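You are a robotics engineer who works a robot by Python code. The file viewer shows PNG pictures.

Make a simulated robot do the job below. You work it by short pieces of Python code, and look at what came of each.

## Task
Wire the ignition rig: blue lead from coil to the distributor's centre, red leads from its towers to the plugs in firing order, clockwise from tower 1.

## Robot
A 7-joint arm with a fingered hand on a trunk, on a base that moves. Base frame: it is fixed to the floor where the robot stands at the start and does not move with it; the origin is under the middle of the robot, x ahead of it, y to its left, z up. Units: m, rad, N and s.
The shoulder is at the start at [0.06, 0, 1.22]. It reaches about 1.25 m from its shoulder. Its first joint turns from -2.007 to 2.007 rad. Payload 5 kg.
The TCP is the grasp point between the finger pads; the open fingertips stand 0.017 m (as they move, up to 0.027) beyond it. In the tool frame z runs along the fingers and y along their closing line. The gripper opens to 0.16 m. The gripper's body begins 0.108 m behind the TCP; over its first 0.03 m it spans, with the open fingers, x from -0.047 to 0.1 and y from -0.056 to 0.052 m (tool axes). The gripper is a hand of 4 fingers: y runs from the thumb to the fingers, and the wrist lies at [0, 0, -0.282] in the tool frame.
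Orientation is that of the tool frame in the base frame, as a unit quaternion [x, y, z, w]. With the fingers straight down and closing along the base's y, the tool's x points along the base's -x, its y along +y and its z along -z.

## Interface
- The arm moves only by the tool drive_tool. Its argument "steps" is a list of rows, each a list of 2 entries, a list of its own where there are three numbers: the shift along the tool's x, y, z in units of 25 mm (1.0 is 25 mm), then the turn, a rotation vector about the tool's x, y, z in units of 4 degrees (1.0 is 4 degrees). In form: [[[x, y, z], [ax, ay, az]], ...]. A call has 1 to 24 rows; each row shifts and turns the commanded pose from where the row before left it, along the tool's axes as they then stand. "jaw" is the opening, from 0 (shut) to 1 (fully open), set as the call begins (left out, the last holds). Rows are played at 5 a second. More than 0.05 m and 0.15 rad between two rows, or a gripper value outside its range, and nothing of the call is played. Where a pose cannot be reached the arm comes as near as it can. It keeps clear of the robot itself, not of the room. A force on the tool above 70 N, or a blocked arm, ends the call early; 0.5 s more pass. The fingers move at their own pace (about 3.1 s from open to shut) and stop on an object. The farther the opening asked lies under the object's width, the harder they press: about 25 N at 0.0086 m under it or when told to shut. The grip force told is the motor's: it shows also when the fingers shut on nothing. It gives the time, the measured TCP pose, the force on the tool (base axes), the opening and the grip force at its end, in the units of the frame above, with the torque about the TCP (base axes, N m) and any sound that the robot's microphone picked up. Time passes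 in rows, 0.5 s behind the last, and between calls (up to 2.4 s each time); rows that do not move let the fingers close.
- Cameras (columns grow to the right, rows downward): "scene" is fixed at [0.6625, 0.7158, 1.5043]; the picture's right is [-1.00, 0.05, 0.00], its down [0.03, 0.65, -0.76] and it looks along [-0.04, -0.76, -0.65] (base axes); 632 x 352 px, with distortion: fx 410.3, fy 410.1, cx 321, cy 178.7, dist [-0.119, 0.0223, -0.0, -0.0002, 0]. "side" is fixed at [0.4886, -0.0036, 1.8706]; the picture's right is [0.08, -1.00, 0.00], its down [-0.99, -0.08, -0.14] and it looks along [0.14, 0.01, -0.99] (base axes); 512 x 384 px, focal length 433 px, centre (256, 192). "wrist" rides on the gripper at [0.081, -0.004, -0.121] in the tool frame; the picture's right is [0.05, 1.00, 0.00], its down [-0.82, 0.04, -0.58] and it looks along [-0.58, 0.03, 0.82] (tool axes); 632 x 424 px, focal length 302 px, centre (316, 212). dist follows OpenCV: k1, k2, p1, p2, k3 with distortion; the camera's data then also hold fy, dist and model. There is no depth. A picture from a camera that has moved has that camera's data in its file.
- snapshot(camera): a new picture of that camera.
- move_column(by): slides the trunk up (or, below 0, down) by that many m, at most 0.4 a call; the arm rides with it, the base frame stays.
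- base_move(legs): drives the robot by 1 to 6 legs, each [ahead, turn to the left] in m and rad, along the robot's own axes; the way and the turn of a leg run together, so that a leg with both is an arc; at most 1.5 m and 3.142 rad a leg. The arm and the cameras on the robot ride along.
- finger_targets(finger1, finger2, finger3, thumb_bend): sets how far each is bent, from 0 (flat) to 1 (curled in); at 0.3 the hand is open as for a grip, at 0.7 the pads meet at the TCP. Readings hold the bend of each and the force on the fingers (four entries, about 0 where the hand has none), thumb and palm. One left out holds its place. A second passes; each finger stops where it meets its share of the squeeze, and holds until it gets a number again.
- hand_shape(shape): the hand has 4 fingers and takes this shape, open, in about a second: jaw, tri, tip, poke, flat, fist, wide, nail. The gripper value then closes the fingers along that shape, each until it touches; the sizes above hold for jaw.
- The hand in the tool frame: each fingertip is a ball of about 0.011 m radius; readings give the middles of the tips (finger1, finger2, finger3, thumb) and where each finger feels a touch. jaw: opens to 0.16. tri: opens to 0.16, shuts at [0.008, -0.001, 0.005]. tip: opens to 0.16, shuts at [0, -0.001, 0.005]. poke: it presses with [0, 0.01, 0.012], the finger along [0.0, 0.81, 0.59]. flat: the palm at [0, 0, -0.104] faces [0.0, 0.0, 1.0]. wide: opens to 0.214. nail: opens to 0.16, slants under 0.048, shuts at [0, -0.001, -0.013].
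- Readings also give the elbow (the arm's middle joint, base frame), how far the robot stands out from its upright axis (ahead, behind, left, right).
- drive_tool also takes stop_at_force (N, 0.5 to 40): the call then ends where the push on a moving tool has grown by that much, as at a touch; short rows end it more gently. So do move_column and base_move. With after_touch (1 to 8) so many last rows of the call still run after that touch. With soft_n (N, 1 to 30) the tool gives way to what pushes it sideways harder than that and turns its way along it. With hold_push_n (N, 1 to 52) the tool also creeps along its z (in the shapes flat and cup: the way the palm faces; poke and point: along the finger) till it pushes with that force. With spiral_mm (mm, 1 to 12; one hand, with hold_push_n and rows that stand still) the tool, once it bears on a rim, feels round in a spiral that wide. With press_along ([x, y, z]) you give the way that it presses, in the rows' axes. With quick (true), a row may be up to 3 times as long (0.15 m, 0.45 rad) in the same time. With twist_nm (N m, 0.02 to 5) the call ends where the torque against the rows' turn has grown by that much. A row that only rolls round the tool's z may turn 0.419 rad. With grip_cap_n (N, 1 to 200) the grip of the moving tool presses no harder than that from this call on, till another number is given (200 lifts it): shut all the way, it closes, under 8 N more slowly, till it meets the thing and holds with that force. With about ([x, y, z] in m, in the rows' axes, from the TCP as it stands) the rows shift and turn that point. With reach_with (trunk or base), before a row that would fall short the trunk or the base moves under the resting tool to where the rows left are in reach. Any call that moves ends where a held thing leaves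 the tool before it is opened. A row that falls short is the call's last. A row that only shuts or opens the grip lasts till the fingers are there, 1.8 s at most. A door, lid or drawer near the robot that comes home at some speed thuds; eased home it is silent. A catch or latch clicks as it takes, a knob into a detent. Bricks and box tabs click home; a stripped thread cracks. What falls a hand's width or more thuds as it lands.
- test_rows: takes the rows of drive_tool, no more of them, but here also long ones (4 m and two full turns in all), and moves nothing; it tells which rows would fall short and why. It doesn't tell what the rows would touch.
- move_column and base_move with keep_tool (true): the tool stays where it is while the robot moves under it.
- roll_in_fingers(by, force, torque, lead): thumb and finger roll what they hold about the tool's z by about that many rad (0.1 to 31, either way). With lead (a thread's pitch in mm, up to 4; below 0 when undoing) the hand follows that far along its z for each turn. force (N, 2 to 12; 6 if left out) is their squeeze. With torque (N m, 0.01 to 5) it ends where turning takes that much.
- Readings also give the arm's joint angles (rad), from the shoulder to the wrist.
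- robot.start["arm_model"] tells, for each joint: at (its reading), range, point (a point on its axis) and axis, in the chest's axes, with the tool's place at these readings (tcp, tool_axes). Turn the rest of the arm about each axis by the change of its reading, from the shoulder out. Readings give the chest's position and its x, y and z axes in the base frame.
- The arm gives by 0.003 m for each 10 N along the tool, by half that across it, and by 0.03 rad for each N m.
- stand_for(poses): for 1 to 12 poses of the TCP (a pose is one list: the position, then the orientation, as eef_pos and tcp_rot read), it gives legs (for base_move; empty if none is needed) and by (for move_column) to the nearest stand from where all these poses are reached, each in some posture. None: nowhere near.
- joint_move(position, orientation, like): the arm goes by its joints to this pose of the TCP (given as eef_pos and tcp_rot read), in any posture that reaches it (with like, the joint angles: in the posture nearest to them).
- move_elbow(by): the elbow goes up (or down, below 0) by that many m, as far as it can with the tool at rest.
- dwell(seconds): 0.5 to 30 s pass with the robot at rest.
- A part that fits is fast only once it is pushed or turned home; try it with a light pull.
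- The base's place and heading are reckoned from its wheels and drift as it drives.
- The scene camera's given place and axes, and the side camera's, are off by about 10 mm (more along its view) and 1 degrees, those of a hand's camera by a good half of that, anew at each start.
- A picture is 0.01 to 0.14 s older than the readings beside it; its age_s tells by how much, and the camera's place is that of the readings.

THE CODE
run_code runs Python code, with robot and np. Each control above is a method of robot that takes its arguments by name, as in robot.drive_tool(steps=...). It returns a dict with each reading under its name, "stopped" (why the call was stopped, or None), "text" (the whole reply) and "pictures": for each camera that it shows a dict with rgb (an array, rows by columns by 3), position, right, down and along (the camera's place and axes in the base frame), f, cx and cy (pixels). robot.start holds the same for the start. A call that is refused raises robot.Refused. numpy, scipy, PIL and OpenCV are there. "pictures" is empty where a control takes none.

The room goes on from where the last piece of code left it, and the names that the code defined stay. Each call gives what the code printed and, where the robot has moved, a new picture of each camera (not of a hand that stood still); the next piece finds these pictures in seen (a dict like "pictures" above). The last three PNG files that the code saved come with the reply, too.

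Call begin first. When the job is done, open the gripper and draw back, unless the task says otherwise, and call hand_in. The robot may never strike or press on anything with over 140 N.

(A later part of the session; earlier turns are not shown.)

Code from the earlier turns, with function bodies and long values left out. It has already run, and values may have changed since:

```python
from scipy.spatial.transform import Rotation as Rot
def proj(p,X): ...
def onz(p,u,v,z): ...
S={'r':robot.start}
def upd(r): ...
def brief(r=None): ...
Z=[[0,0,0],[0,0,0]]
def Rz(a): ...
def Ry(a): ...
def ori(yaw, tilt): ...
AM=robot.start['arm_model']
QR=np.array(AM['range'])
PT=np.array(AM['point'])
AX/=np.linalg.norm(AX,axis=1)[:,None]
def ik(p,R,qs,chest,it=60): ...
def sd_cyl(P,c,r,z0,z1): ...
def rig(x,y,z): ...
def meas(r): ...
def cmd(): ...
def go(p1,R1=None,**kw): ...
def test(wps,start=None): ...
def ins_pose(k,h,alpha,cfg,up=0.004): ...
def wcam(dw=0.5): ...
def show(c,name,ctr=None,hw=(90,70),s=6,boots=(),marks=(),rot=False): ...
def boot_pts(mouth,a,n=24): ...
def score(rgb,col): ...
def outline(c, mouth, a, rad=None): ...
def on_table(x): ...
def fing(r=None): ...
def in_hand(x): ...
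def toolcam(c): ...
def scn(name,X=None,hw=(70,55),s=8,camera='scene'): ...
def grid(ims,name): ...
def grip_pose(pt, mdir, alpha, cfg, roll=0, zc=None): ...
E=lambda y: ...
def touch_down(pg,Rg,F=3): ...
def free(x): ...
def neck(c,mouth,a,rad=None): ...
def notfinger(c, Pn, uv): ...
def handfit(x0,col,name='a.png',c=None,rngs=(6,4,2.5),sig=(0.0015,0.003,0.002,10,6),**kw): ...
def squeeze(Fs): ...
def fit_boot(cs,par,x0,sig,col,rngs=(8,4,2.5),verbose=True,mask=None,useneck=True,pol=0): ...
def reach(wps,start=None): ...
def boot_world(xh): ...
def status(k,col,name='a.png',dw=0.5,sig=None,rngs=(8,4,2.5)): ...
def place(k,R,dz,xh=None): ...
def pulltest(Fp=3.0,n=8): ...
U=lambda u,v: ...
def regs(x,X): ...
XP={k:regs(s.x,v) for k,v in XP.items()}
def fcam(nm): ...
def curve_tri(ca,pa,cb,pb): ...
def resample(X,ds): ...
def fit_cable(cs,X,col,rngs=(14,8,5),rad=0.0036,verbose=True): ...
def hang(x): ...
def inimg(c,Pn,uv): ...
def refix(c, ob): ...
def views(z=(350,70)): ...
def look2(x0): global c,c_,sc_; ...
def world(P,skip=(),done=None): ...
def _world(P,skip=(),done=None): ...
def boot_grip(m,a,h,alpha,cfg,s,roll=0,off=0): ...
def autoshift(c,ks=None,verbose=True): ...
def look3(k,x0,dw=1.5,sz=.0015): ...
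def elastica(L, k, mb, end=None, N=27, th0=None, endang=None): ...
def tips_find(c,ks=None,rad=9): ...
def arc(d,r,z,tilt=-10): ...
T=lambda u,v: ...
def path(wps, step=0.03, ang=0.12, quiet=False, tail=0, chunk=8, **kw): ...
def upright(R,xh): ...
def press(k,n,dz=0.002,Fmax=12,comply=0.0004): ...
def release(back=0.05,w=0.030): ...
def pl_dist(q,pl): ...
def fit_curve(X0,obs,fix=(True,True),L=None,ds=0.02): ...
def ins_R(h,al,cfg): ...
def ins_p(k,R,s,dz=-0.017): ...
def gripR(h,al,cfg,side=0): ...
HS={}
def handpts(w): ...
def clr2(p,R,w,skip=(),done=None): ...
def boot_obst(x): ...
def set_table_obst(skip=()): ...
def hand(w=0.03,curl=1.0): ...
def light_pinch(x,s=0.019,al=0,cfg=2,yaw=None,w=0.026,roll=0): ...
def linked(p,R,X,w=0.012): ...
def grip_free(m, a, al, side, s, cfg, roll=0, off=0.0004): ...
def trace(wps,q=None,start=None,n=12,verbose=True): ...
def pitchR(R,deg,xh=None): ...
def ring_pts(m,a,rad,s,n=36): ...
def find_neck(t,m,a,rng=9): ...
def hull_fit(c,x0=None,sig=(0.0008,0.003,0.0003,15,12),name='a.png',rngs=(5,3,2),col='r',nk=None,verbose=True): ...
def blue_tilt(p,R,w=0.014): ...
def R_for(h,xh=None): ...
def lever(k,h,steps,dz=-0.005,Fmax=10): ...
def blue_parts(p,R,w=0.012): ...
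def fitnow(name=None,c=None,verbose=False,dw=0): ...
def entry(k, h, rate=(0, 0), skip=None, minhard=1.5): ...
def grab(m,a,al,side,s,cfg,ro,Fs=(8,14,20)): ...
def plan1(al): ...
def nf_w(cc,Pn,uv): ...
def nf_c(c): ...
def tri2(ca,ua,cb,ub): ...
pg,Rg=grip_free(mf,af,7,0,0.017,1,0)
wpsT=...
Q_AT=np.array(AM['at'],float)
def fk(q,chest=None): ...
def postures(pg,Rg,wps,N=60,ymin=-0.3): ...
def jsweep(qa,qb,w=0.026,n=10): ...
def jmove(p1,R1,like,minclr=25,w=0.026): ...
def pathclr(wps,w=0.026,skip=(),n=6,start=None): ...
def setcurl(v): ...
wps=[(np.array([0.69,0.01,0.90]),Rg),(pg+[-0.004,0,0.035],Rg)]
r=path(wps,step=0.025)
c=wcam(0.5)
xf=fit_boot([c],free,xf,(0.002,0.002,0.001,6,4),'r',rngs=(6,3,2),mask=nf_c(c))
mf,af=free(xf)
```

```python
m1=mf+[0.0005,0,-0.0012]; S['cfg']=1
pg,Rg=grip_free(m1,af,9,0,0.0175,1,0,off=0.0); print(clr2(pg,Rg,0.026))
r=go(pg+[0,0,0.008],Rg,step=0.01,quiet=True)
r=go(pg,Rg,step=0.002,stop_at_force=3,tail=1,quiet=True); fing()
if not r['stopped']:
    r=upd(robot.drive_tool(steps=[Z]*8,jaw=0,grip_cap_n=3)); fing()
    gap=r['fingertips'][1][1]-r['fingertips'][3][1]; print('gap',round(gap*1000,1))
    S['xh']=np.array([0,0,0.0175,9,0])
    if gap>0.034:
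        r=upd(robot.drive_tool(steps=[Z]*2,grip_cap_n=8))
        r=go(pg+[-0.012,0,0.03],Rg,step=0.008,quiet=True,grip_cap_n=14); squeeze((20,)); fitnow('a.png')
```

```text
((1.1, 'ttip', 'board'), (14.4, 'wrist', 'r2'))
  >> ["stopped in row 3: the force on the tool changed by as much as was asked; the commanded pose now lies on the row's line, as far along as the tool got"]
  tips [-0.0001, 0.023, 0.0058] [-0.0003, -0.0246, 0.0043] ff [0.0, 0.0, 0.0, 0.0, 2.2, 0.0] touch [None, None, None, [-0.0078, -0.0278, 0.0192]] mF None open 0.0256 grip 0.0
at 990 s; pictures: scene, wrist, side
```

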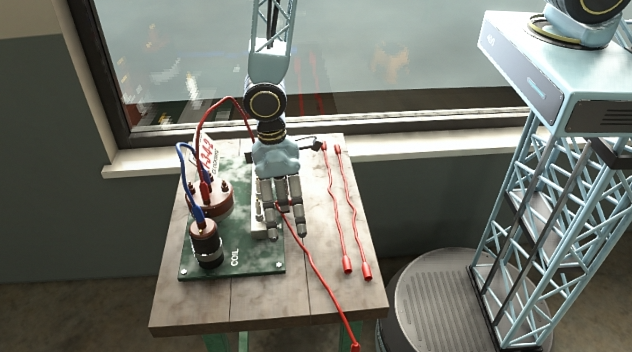

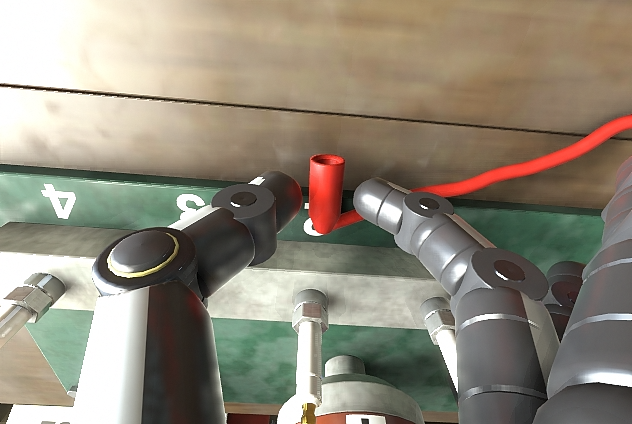

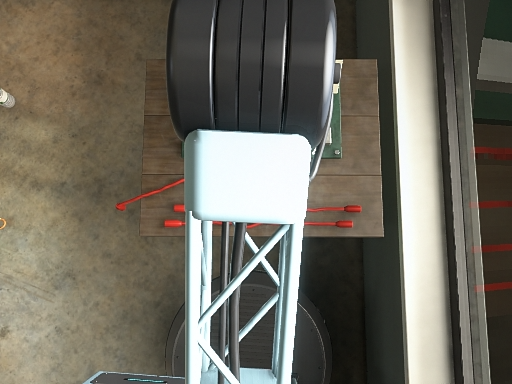

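```python
pm_,Rm_=meas(S['r']); print('contact',pm_+Rm_@np.array(S['r']['touch'][3]),'tcp',pm_,'target',pg)
c=wcam(0.5); xg=fit_boot([c],free,xf,(0.002,0.002,0.001,6,4),'r',rngs=(6,3,2),mask=nf_c(c)); print(free(xg))
for u,v in [(250,184),(150,176),(50,168),(500,205)]: print(onz(c,u,v,0.80),onz(c,u,v,0.81))
show(c,'a.png',ctr=(326,200),boots=[free(xg)],marks=[rig(-0.153,y,0.81) for y in (-0.09,-0.08,-0.07,-0.06,-0.05,-0.04,-0.03,-0.02,0,0.01)])
```

```text
contact [ 0.7319 -0.0165  0.8117] tcp [0.7229 0.0106 0.8314] target [0.7227 0.0117 0.8247]
fit [   0.7052    0.0078    0.8191 -173.5525   -0.5015] n [32] [9] med px 0.28
(array([0.7052, 0.0078, 0.8191]), array([-0.9936, -0.1123,  0.0088]))
[ 0.7333 -0.0319  0.8   ] [ 0.7281 -0.0302  0.81  ]
[ 0.7367 -0.0881  0.8   ] [ 0.7312 -0.0828  0.81  ]
[ 0.7399 -0.1428  0.8   ] [ 0.7343 -0.1339  0.81  ]
[0.7251 0.1158 0.8   ] [0.7204 0.108  0.81  ]
a.png origin 236 130 scale 6
at 991 s; pictures: scene, wrist, side, a.png
```

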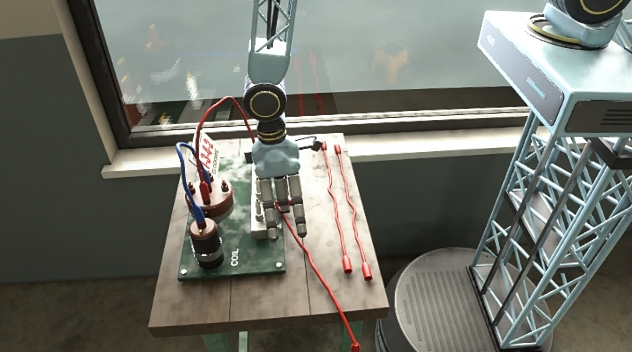

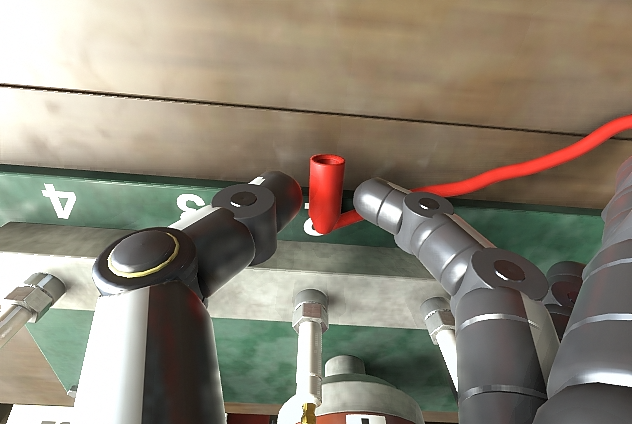

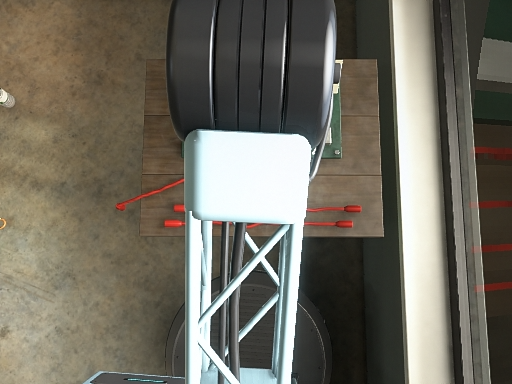

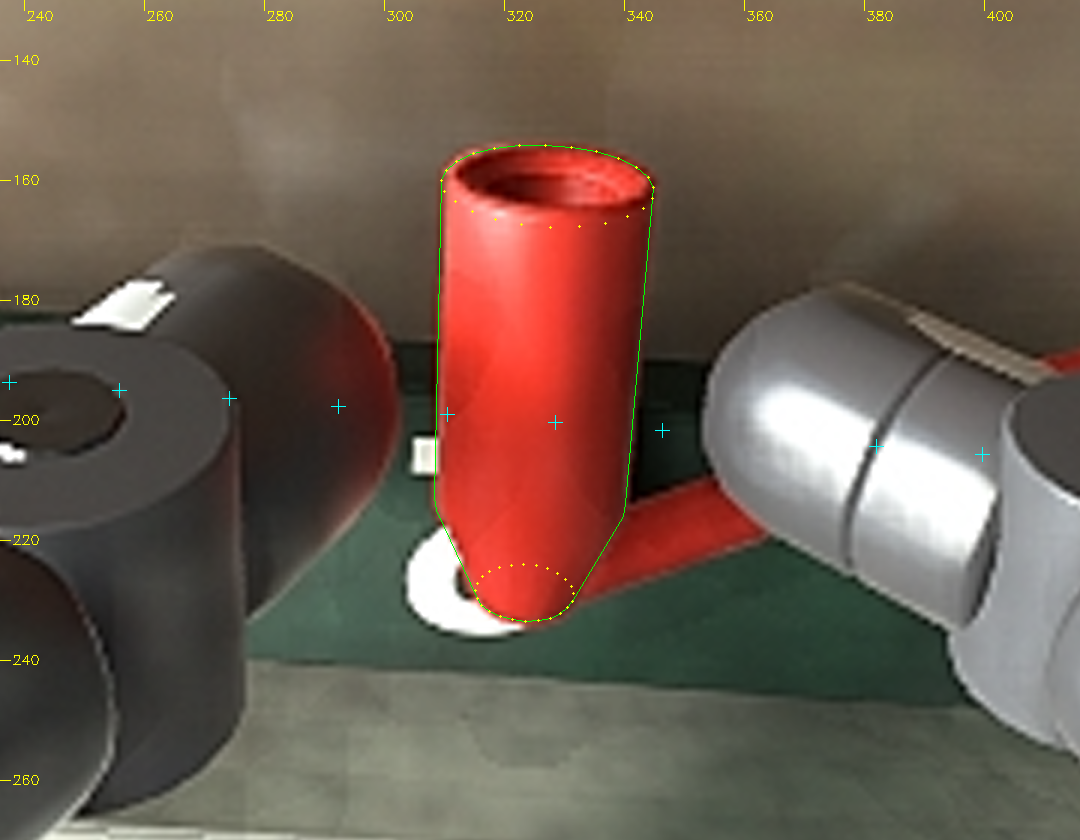

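```python
m1=np.array([0.7050,0.0080,0.8192]); a1=Rz(-176.5)@Ry(1.0)@np.array([1.,0,0]); S['cfg']=1
m1=m1+[0,0.0008,0]
pg,Rg=grip_free(m1,a1,7,0,0.015,1,0,off=0.0); print(pg,clr2(pg,Rg,0.026))
r=go(np.r_[pg[:2],cmd()[0][2]+0.002],Rg,step=0.004,quiet=True)
r=go(pg,Rg,step=0.002,stop_at_force=3,tail=1,quiet=True); fing()
if not r['stopped']:
    r=upd(robot.drive_tool(steps=[Z]*8,jaw=0,grip_cap_n=3)); fing()
    gap=r['fingertips'][1][1]-r['fingertips'][3][1]; print('gap',round(gap*1000,1))
    S['xh']=np.array([0,0,0.015,7,0])
    if gap>0.034:
        r=upd(robot.drive_tool(steps=[Z]*2,grip_cap_n=8))
        r=go(pg+[-0.012,0,0.03],Rg,step=0.008,quiet=True,grip_cap_n=14); squeeze((20,)); fitnow('a.png')
```

```text
[0.7204 0.0107 0.8244] ((3.3, 'f3', 'P1'), (10.3, 'wrist', 'r2'))
  >> ["stopped in row 6: the force on the tool changed by as much as was asked; the commanded pose now lies on the row's line, as far along as the tool got"]
  tips [-0.0001, 0.023, 0.0058] [-0.0004, -0.0258, 0.0046] ff [0.1, 0.0, 0.0, 0.0, 0.0, 0.1] touch None mF None open 0.026 grip 0.1
at 994 s; pictures: scene, wrist, side
```

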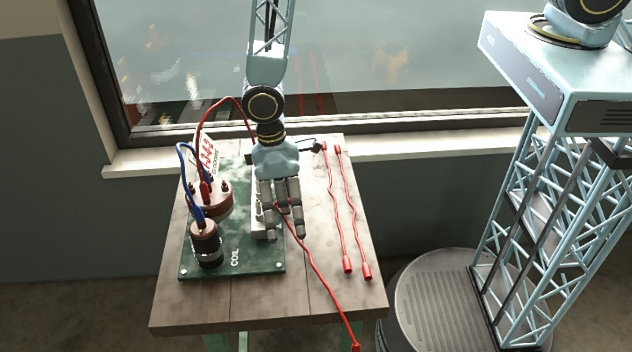

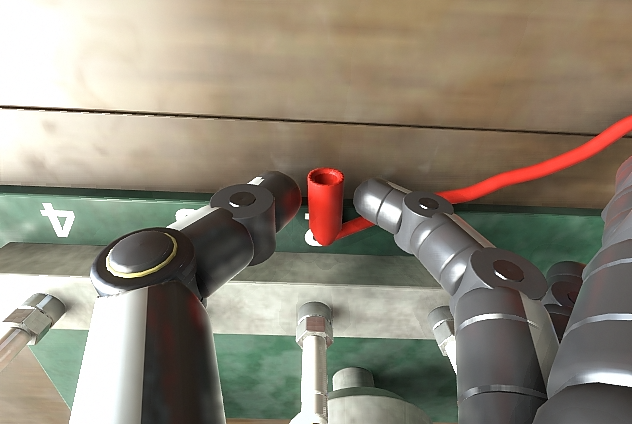

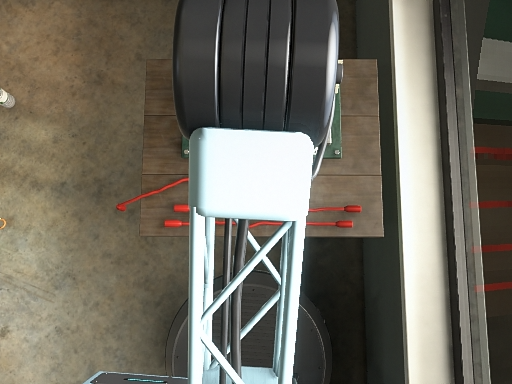

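```python
c=wcam(0.5); fing(); print(meas(S['r'])[0],cmd()[0])
xg=fit_boot([c],free,np.r_[xg[:3]+[0,0,0.002],-175,-10],(0.002,0.002,0.003,6,10),'r',rngs=(7,3,2),mask=nf_c(c)); mg,ag=free(xg); print(mg,ag)
pm_,Rm_=cmd(); mt=(mg-pm_)@Rm_; at=ag@Rm_; s_=(mt-[0,0,0.005])@at; print('tool',mt,at,'s',s_,'off',(mt-at*s_-[0,0,0.005])*1000)
show(c,'a.png',ctr=(346,200),boots=[(mg,ag)])
```

```text
tips [-0.0001, 0.023, 0.0058] [-0.0004, -0.0258, 0.0046] ff [0.0, 0.1, 0.1, 0.0, 0.0, 0.0] touch None mF [-0.16, -0.56, 2.02] open 0.0271 grip 0.0
[0.7211 0.0097 0.8257] [0.7211 0.0098 0.8259]
fit [   0.7073    0.0067    0.8239 -171.6797   -8.6833] n [32] [8] med px 0.3
[0.7073 0.0067 0.8239] [-0.9781 -0.143   0.151 ]
tool [ 0.0137 -0.0021  0.0035] [ 0.996  -0.0758 -0.0481] s 0.01384484575899958 off [-0.125  -1.0988 -0.857 ]
a.png origin 256 130 scale 6
at 995 s; pictures: scene, wrist, side, a.png
```

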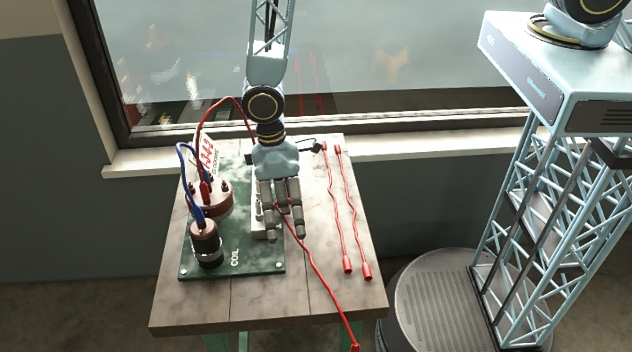

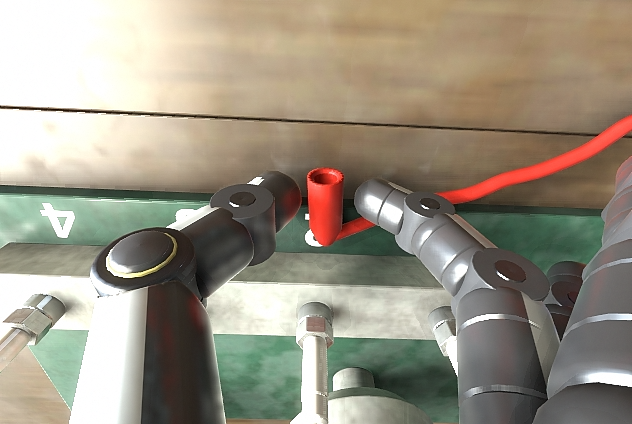

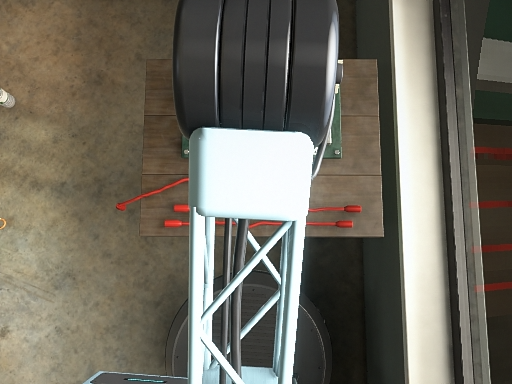

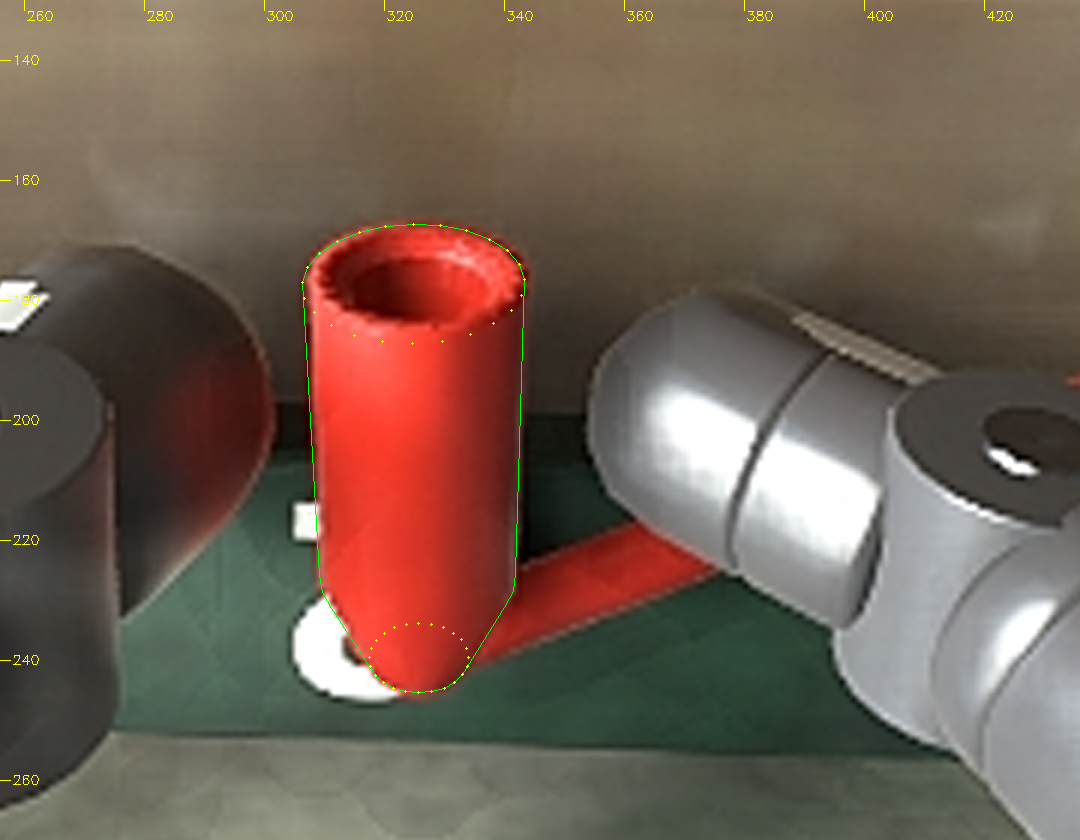

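```python
pg,Rg=cmd()
r=upd(robot.drive_tool(steps=[Z]*8,jaw=0,grip_cap_n=3)); fing()
gap=r['fingertips'][1][1]-r['fingertips'][3][1]; print('gap',round(gap*1000,1))
S['xh']=np.array([-0.0005,0,0.014,-2,0])
if gap>0.034:
    r=upd(robot.drive_tool(steps=[Z]*2,grip_cap_n=8))
    r=go(pg+[-0.02,0.003,0.035],Rg,step=0.008,quiet=True,grip_cap_n=14); squeeze((20,)); fitnow('a.png')
```

```text
tips [0.0004, 0.0185, 0.0059] [0.0, -0.0185, 0.0036] ff [0.0, 3.1, 1.2, 0.1, 3.2, 0.0] touch [None, [-0.0003, 0.0089, 0.0063], [-0.0371, 0.102, -0.0178], [-0.0002, -0.0074, 0.0037]] mF [-0.34, 0.16, 0.48] open 0.0132 grip 3.8
gap 37.0
  tips [-0.0002, 0.0169, 0.0056] [-0.0002, -0.0166, 0.0034] ff [0.0, 17.7, 0.0, 0.0, 17.8, 0.0] touch [None, [-0.0006, 0.0086, 0.0053], None, [0.0002, -0.0069, 0.0036]] mF [0.24, 0.12, -0.47] open 0.0125 grip 19.2
a.png origin 236 130 scale 6
t 1001.1 xh [-0.0004  0.0012  0.014   3.7722  2.2431]
at 1001 s; pictures: scene, wrist, side, a.png
```

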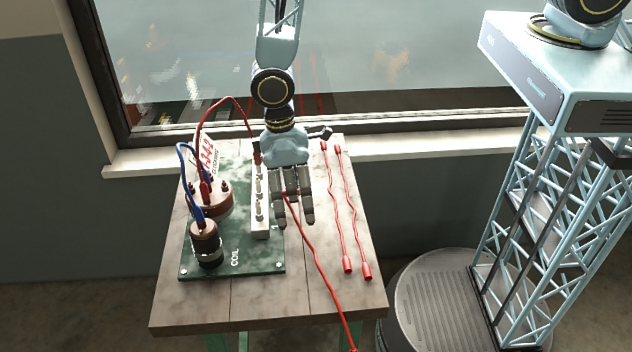

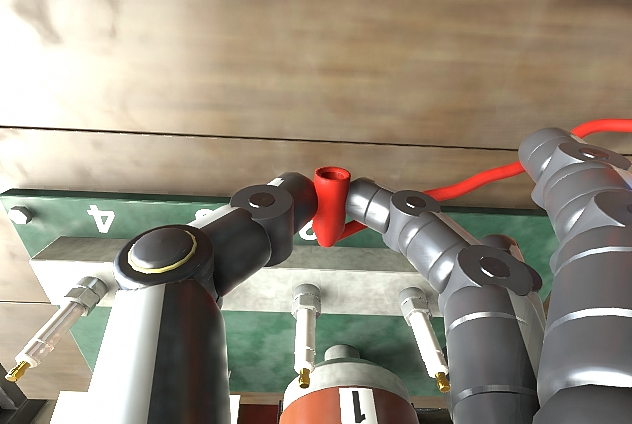

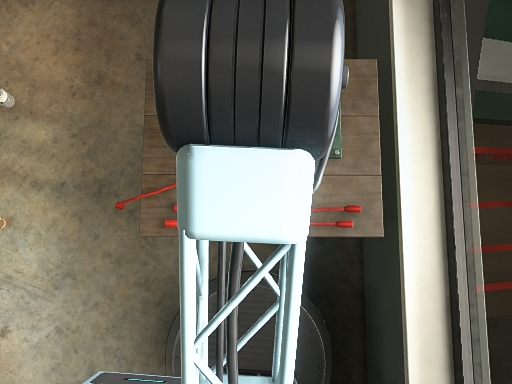

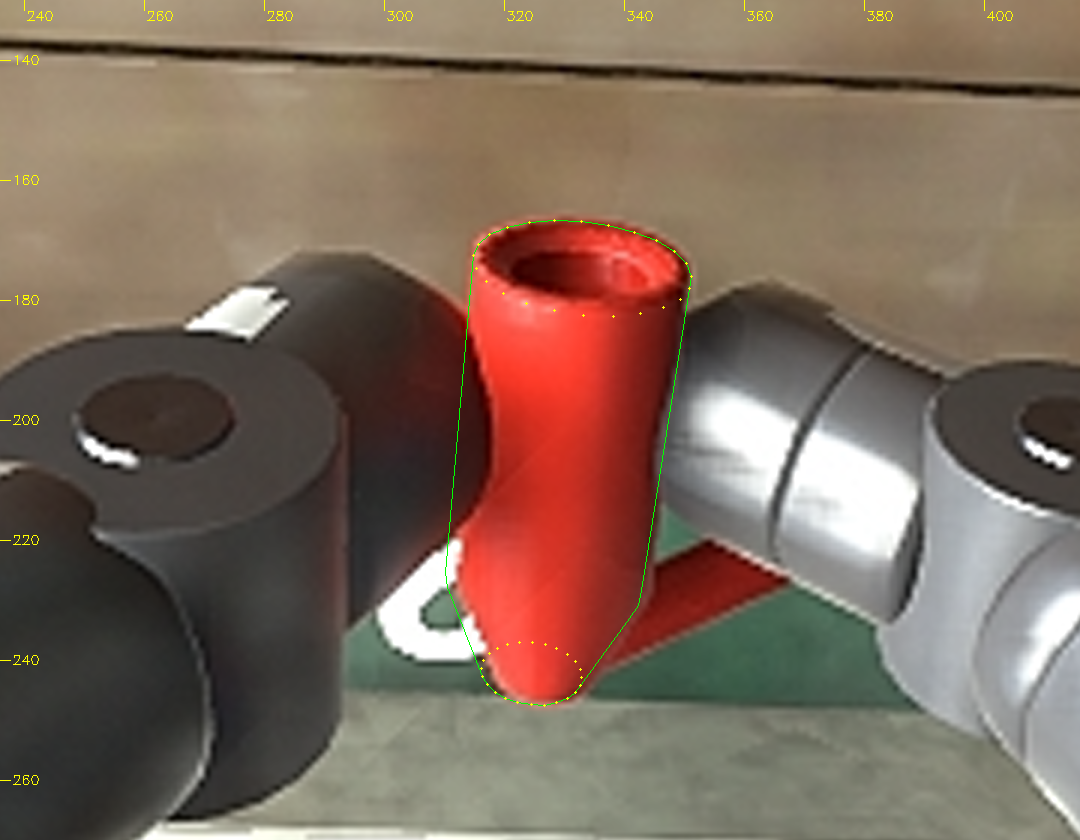

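```python
setcurl(1); x=S['xh'].copy(); x[4]=0; Rt=R_for(18,x)
wps=[(np.array([0.70,0.02,0.92]),ori(6,15)),(np.array([0.735,0.03,0.97]),ori(12,55)),(np.array([0.785,0.035,0.985]),Rt)]
trace(wps+[(place('T1',Rt,0.012,x),Rt),(place('T1',Rt,-0.018,x),Rt)]); hs=pathclr(wps+[(place('T1',Rt,0.012,x),Rt),(place('T1',Rt,-0.010,x),Rt),(place('T1',Rt,-0.018,x),Rt)],0.012,('T1',))
if reach(wps):
    r=path(wps[:2],step=0.025,ang=0.1); fitnow('a.png')
```

```text
[0.7  0.02 0.92] q [-0.02  0.81  0.01  2.3  -0.06 -0.23 -1.59] elbow [0.57 0.01 1.65] err 0.2
   [0.74 0.03 0.97] q [ 0.08  0.98  0.02  2.49 -0.22 -1.27 -1.68] elbow [ 0.62 -0.03  1.58] err 0.2
   [0.78 0.04 0.98] q [ 0.17  1.27  0.01  2.29 -0.5  -1.87 -1.78] elbow [ 0.66 -0.08  1.44] err 0.2
   [0.84 0.05 0.96] q [ 0.14  1.3   0.03  2.14 -0.45 -1.76 -1.73] elbow [ 0.67 -0.07  1.43] err 0.2
   [0.84 0.05 0.93] q [ 0.13  1.37  0.03  2.09 -0.45 -1.77 -1.73] elbow [ 0.67 -0.07  1.4 ] err 0.2
    ((27.7, 'f3', 'block'), (44.7, 'palm', 'r2'))
    ((50.6, 'ttip', 'P2'), (70.2, 'thumb', 'r2'))
    ((45.8, 'thumb', 'P3'), (28.6, 'thumb', 'r2'))
    ((15.2, 'ttip', 'C'), (16.7, 'thumb', 'r2'))
    ((3.8, 'f1', 'P1'), (19.7, 'ttip', 'blue'))
    ((1.7, 'f1', 'P1'), (21.0, 'thumb', 'r2'))
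pos [0.7354, 0.0299, 0.9711] q [-0.092, 0.883, 0.047, 0.458] F [-0.4, -0.7, 0.2] T [0.02, 0.04, -0.04] open 0.0125 ff 19.7 stop None t 1003.9
  err mm [ 0.4 -0.1  1.1] deg [-0.11  0.16 -0.14] q [0.077, 0.974, 0.026, 2.494, -0.216, -1.271, -1.684] elbow [0.6164, -0.032, 1.5837]
a.png origin 236 130 scale 6
t 1003.9 xh [-0.0003  0.0014  0.0141  6.1363  0.9606]
at 1004 s; pictures: scene, wrist, side, a.png
```

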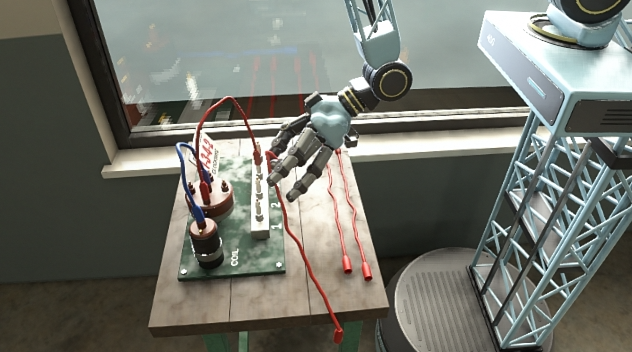

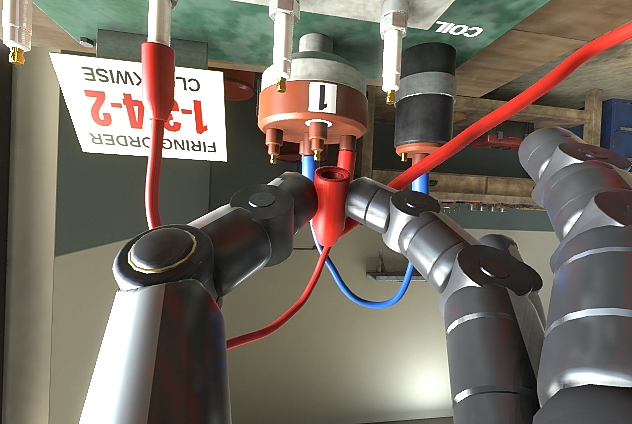

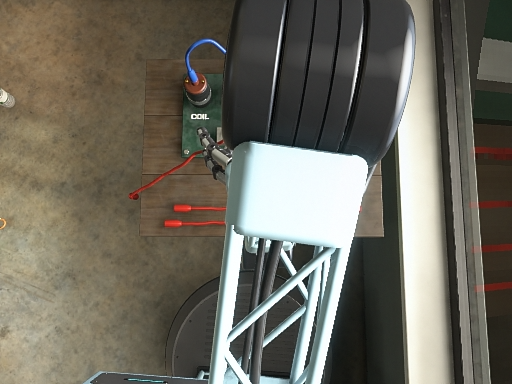

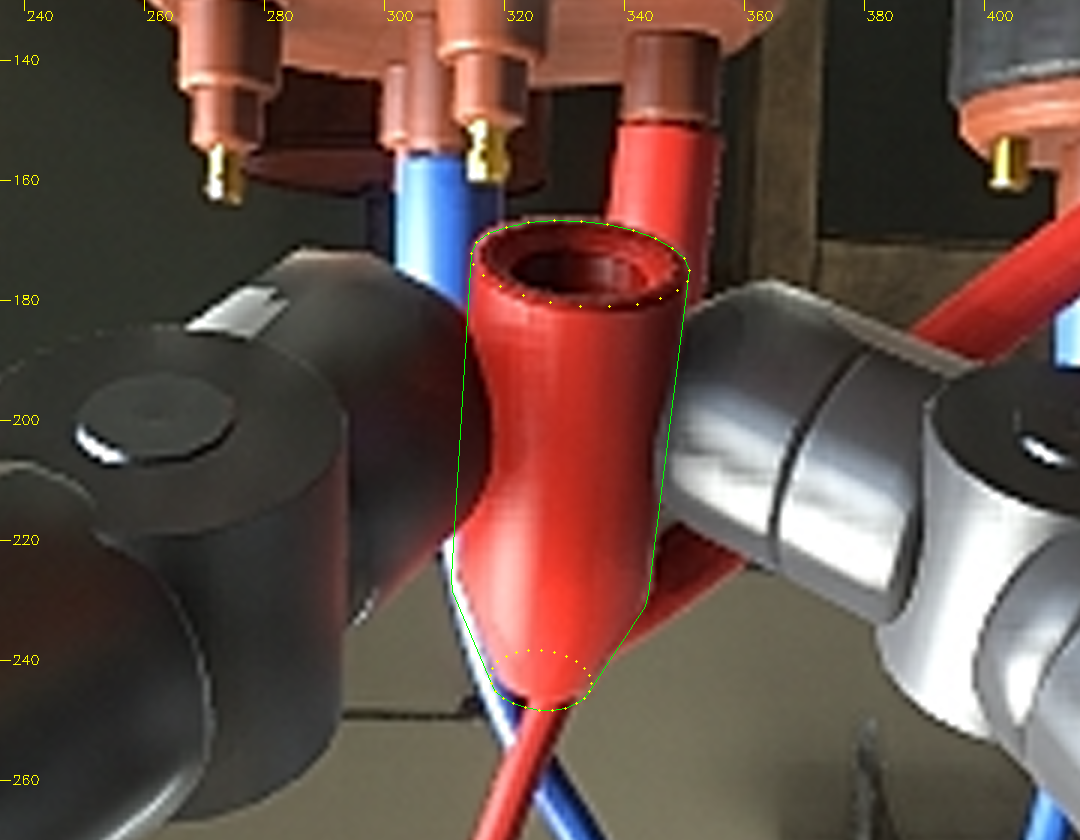

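```python
x=S['xh'].copy(); print(S['r']['fingertips'])
for dal in (0,4):
  for sdg in (0,-4):
    xt=x.copy(); xt[3]+=dal; xt[4]+=sdg
    print(dal,sdg,[(h_,)+clr2(place('T1',R_for(h_,xt),-0.018,x),R_for(h_,xt),0.012,('T1',))[0] for h_ in (4,8,12,16,20,24)])
```

```text
[[0.0298, 0.0937, 0.0037], [-0.0002, 0.0169, 0.0056], [-0.0297, 0.0947, 0.0044], [-0.0002, -0.0166, 0.0034]]
0 0 [(4, 4.1, 'f1', 'coilb'), (8, 5.5, 'f1', 'P1'), (12, 3.8, 'f1', 'P1'), (16, 2.7, 'f1', 'P1'), (20, 1.9, 'f1', 'P1'), (24, 1.3, 'f1', 'P1')]
0 -4 [(4, 3.7, 'f1', 'coilb'), (8, 7.0, 'f1', 'P1'), (12, 5.3, 'f1', 'P1'), (16, 4.3, 'f1', 'P1'), (20, 3.4, 'f1', 'P1'), (24, 2.9, 'f1', 'P1')]
4 0 [(4, 5.1, 'f1', 'coilb'), (8, 7.4, 'f1', 'P1'), (12, 5.8, 'f1', 'P1'), (16, 4.3, 'f1', 'P1'), (20, 3.6, 'f1', 'P1'), (24, 2.6, 'f1', 'P1')]
4 -4 [(4, 4.7, 'f1', 'coilb'), (8, 9.4, 'f1', 'P1'), (12, 8.0, 'f1', 'P1'), (16, 6.7, 'f1', 'P1'), (20, 6.1, 'f1', 'P1'), (24, 5.2, 'f1', 'P1')]
at 1004 s; pictures: none, as the robot has not moved
```

```python
h=10; x=S['xh'].copy(); xt=x.copy(); xt[3]+=2; xt[4]-=1; Rt=R_for(h,xt)
wps=[(np.array([0.79,0.045,0.975]),Rt),(place('T1',Rt,0.010,x),Rt)]
pathclr(wps,0.012,('T1',))
r=path(wps[:1],step=0.02,ang=0.1,quiet=True)
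r=path(wps[1:],step=0.008,stop_at_force=3,tail=1)
x=fitnow(); print(((boot_world(x)[0]-XP['T1'])*1000).round(1),boot_world(x)[1])
show(S['c'],'a.png',ctr=(326,180),boots=[boot_world(x)],marks=[XP['T1']])
```

```text
((49.4, 'thumb', 'P3'), (40.6, 'thumb', 'r2'))
    ((13.7, 'f1', 'coilb'), (22.7, 'ttip', 'blue'))
pos [0.8424, 0.048, 0.9541] q [-0.066, 0.753, 0.059, 0.653] F [-0.2, 0.7, 0.4] T [-0.01, -0.02, 0.06] open 0.0125 ff 19.8 stop None t 1010.7
  err mm [-0.4 -0.4 -0.7] deg [0.11 0.01 0.15] q [0.084, 1.274, 0.072, 2.185, -0.229, -1.721, -1.707] elbow [0.6694, -0.0394, 1.446]
t 1010.7 xh [-0.0002  0.0017  0.014   0.0371 -1.2047]
[-1.4 -0.5 10. ] [-0.1352 -0.0439 -0.9898]
a.png origin 236 110 scale 6
at 1011 s; pictures: scene, wrist, side, a.png
```

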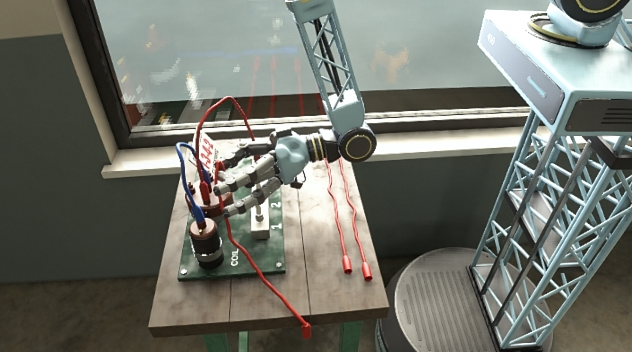

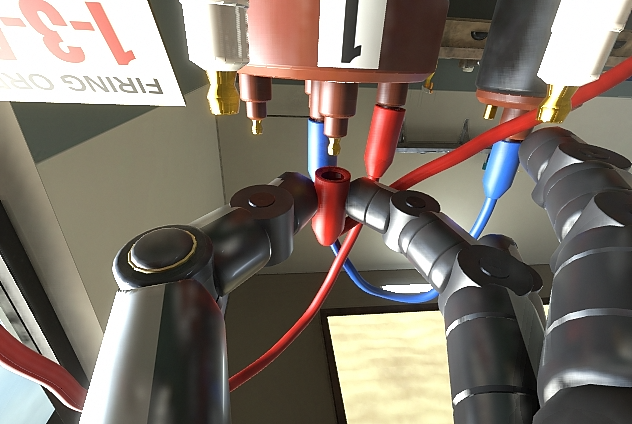

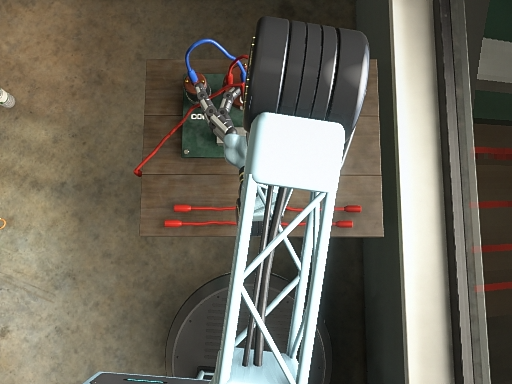

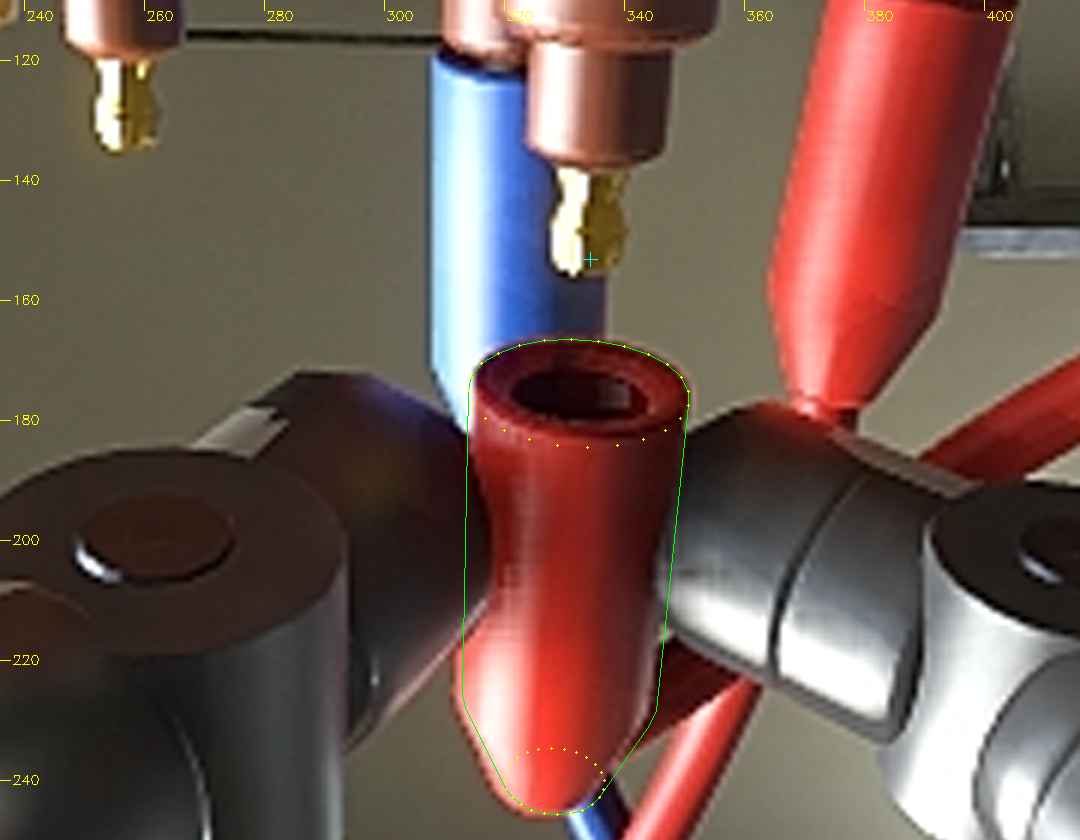

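```python
xt=np.array([-0.0002,0.0012,0.014,5.0,0.5]); S['xh']=xt.copy()
Rt=R_for(10,np.array([0,0,0.014,7,0.5]))
r=path([(place('T1',Rt,0.003,xt),Rt),(place('T1',Rt,-0.005,xt),Rt)],step=0.003,stop_at_force=3,tail=2)
x=fitnow(); print(((boot_world(x)[0]-XP['T1'])*1000).round(1),boot_world(x)[1],r.get('mean force'))
show(S['c'],'a.png',ctr=(326,180),boots=[boot_world(x)],marks=[XP['T1']])
if not r['stopped']:
    sn=press('T1',3,0.002,Fmax=6); fing(); x=fitnow('b.png')
```

```text
pos [0.8427, 0.0485, 0.9401] q [-0.069, 0.747, 0.055, 0.659] F [0.7, 0.3, -0.5] T [0.01, 0.01, 0.03] open 0.0125 ff 20.2 stop None t 1014.0
  err mm [ 0.1 -0.3  0.5] deg [-0.04  0.2   0.11] q [0.075, 1.318, 0.066, 2.152, -0.229, -1.752, -1.716] elbow [0.6734, -0.035, 1.4243]
t 1014.0 xh [0.0003 0.0011 0.0138 1.914  2.6945]
[-0.3  0.3 -4.6] [-0.0953  0.022  -0.9952] [-0.06, 0.17, 0.09]
a.png origin 236 110 scale 6
depth -6.6 z 0.938 F [0.18, -1.55, 0.89] open 0.0125 None
depth -8.6 z 0.9357 F [0.23, -0.58, 2.82] open 0.0124 None
depth -10.6 z 0.9349 F [-0.13, 1.06, 4.06] open 0.0124 None
  tips [-0.0002, 0.0169, 0.006] [-0.0002, -0.0166, 0.0034] ff [0.1, 19.1, 0.0, 0.0, 17.6, 0.0] touch [None, [0.0004, 0.0088, 0.0048], None, [-0.0001, -0.0071, 0.0039]] mF [-0.13, 1.06, 4.06] open 0.0124 grip 20.1
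b.png origin 236 130 scale 6
t 1017.9 xh [0.0003 0.0016 0.0133 3.4804 2.4919]
at 1018 s; pictures: scene, wrist, side, a.png, b.png
```

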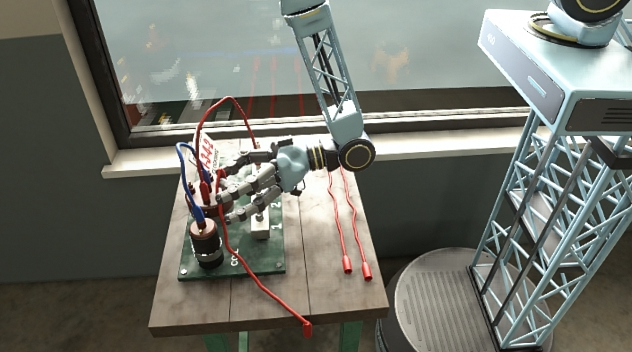

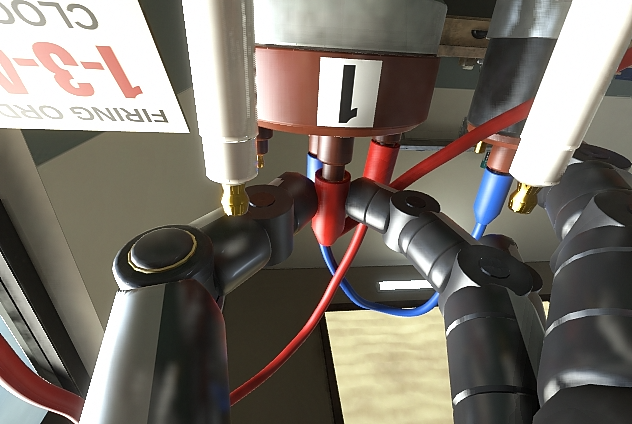

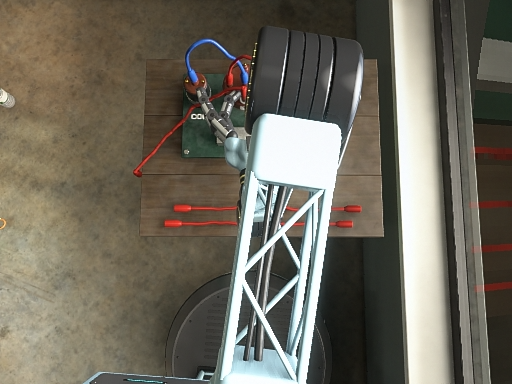

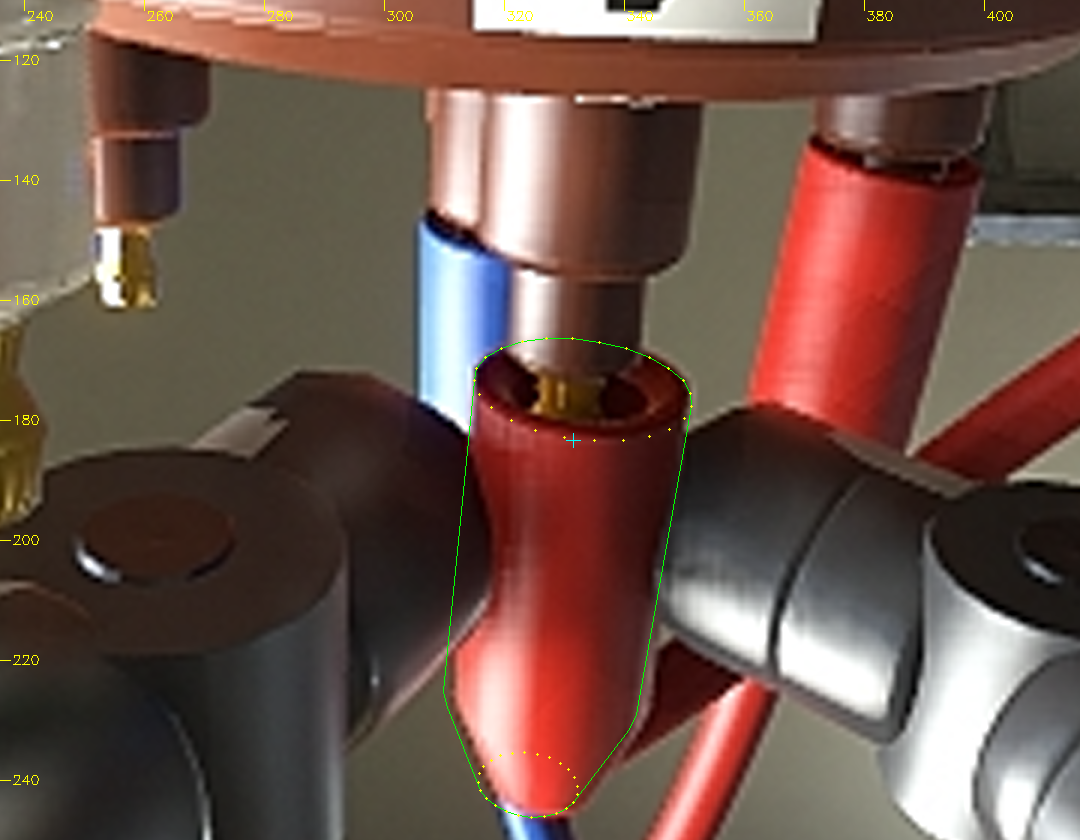

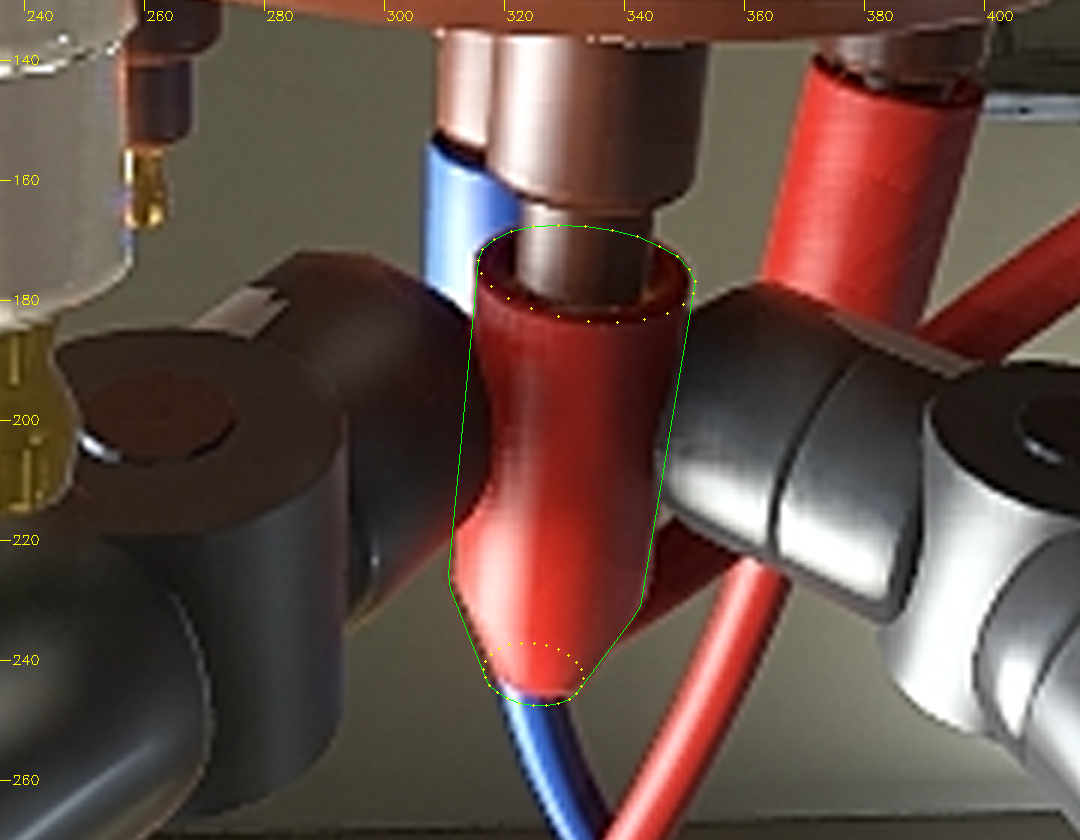

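```python
sn=press('T1',7,0.002,Fmax=13); fing(); x=fitnow('a.png')
if sn:
    pulltest(); x=fitnow('b.png')
```

```text
depth -12.1 z 0.9342 F [-0.12, -0.49, 5.83] open 0.0124 None
depth -14.1 z 0.9335 F [-0.18, 0.13, 7.87] open 0.0124 None
depth -16.1 z 0.9319 F [-1.44, 0.02, 11.67] open 0.0125 None
  >> ['heard: snap']
depth -18.1 z 0.9281 F [0.48, 1.64, 9.18] open 0.0124 None
  tips [0.0006, 0.0164, 0.0055] [-0.0002, -0.0166, 0.0034] ff [0.0, 19.1, 0.0, 0.0, 17.4, 0.1] touch [None, [-0.0001, 0.0091, 0.005], None, [0.0004, -0.0071, 0.0038]] mF [0.48, 1.64, 9.18] open 0.0124 grip 20.0
a.png origin 236 130 scale 6
t 1023.1 xh [0.0003 0.0017 0.0122 4.1177 1.2793]
  up 3.0 z 0.9288 F [0.18, -0.49, 1.41]
  up 1.6 z 0.9291 F [-0.24, -0.13, -2.2]
  up 0.5 z 0.9293 F [-0.98, -0.21, -4.03]
b.png origin 236 130 scale 6
t 1026.4 xh [ 0.0001  0.001   0.0077 -7.9067 -0.7419]
at 1026 s; pictures: scene, wrist, side, a.png, b.png
```

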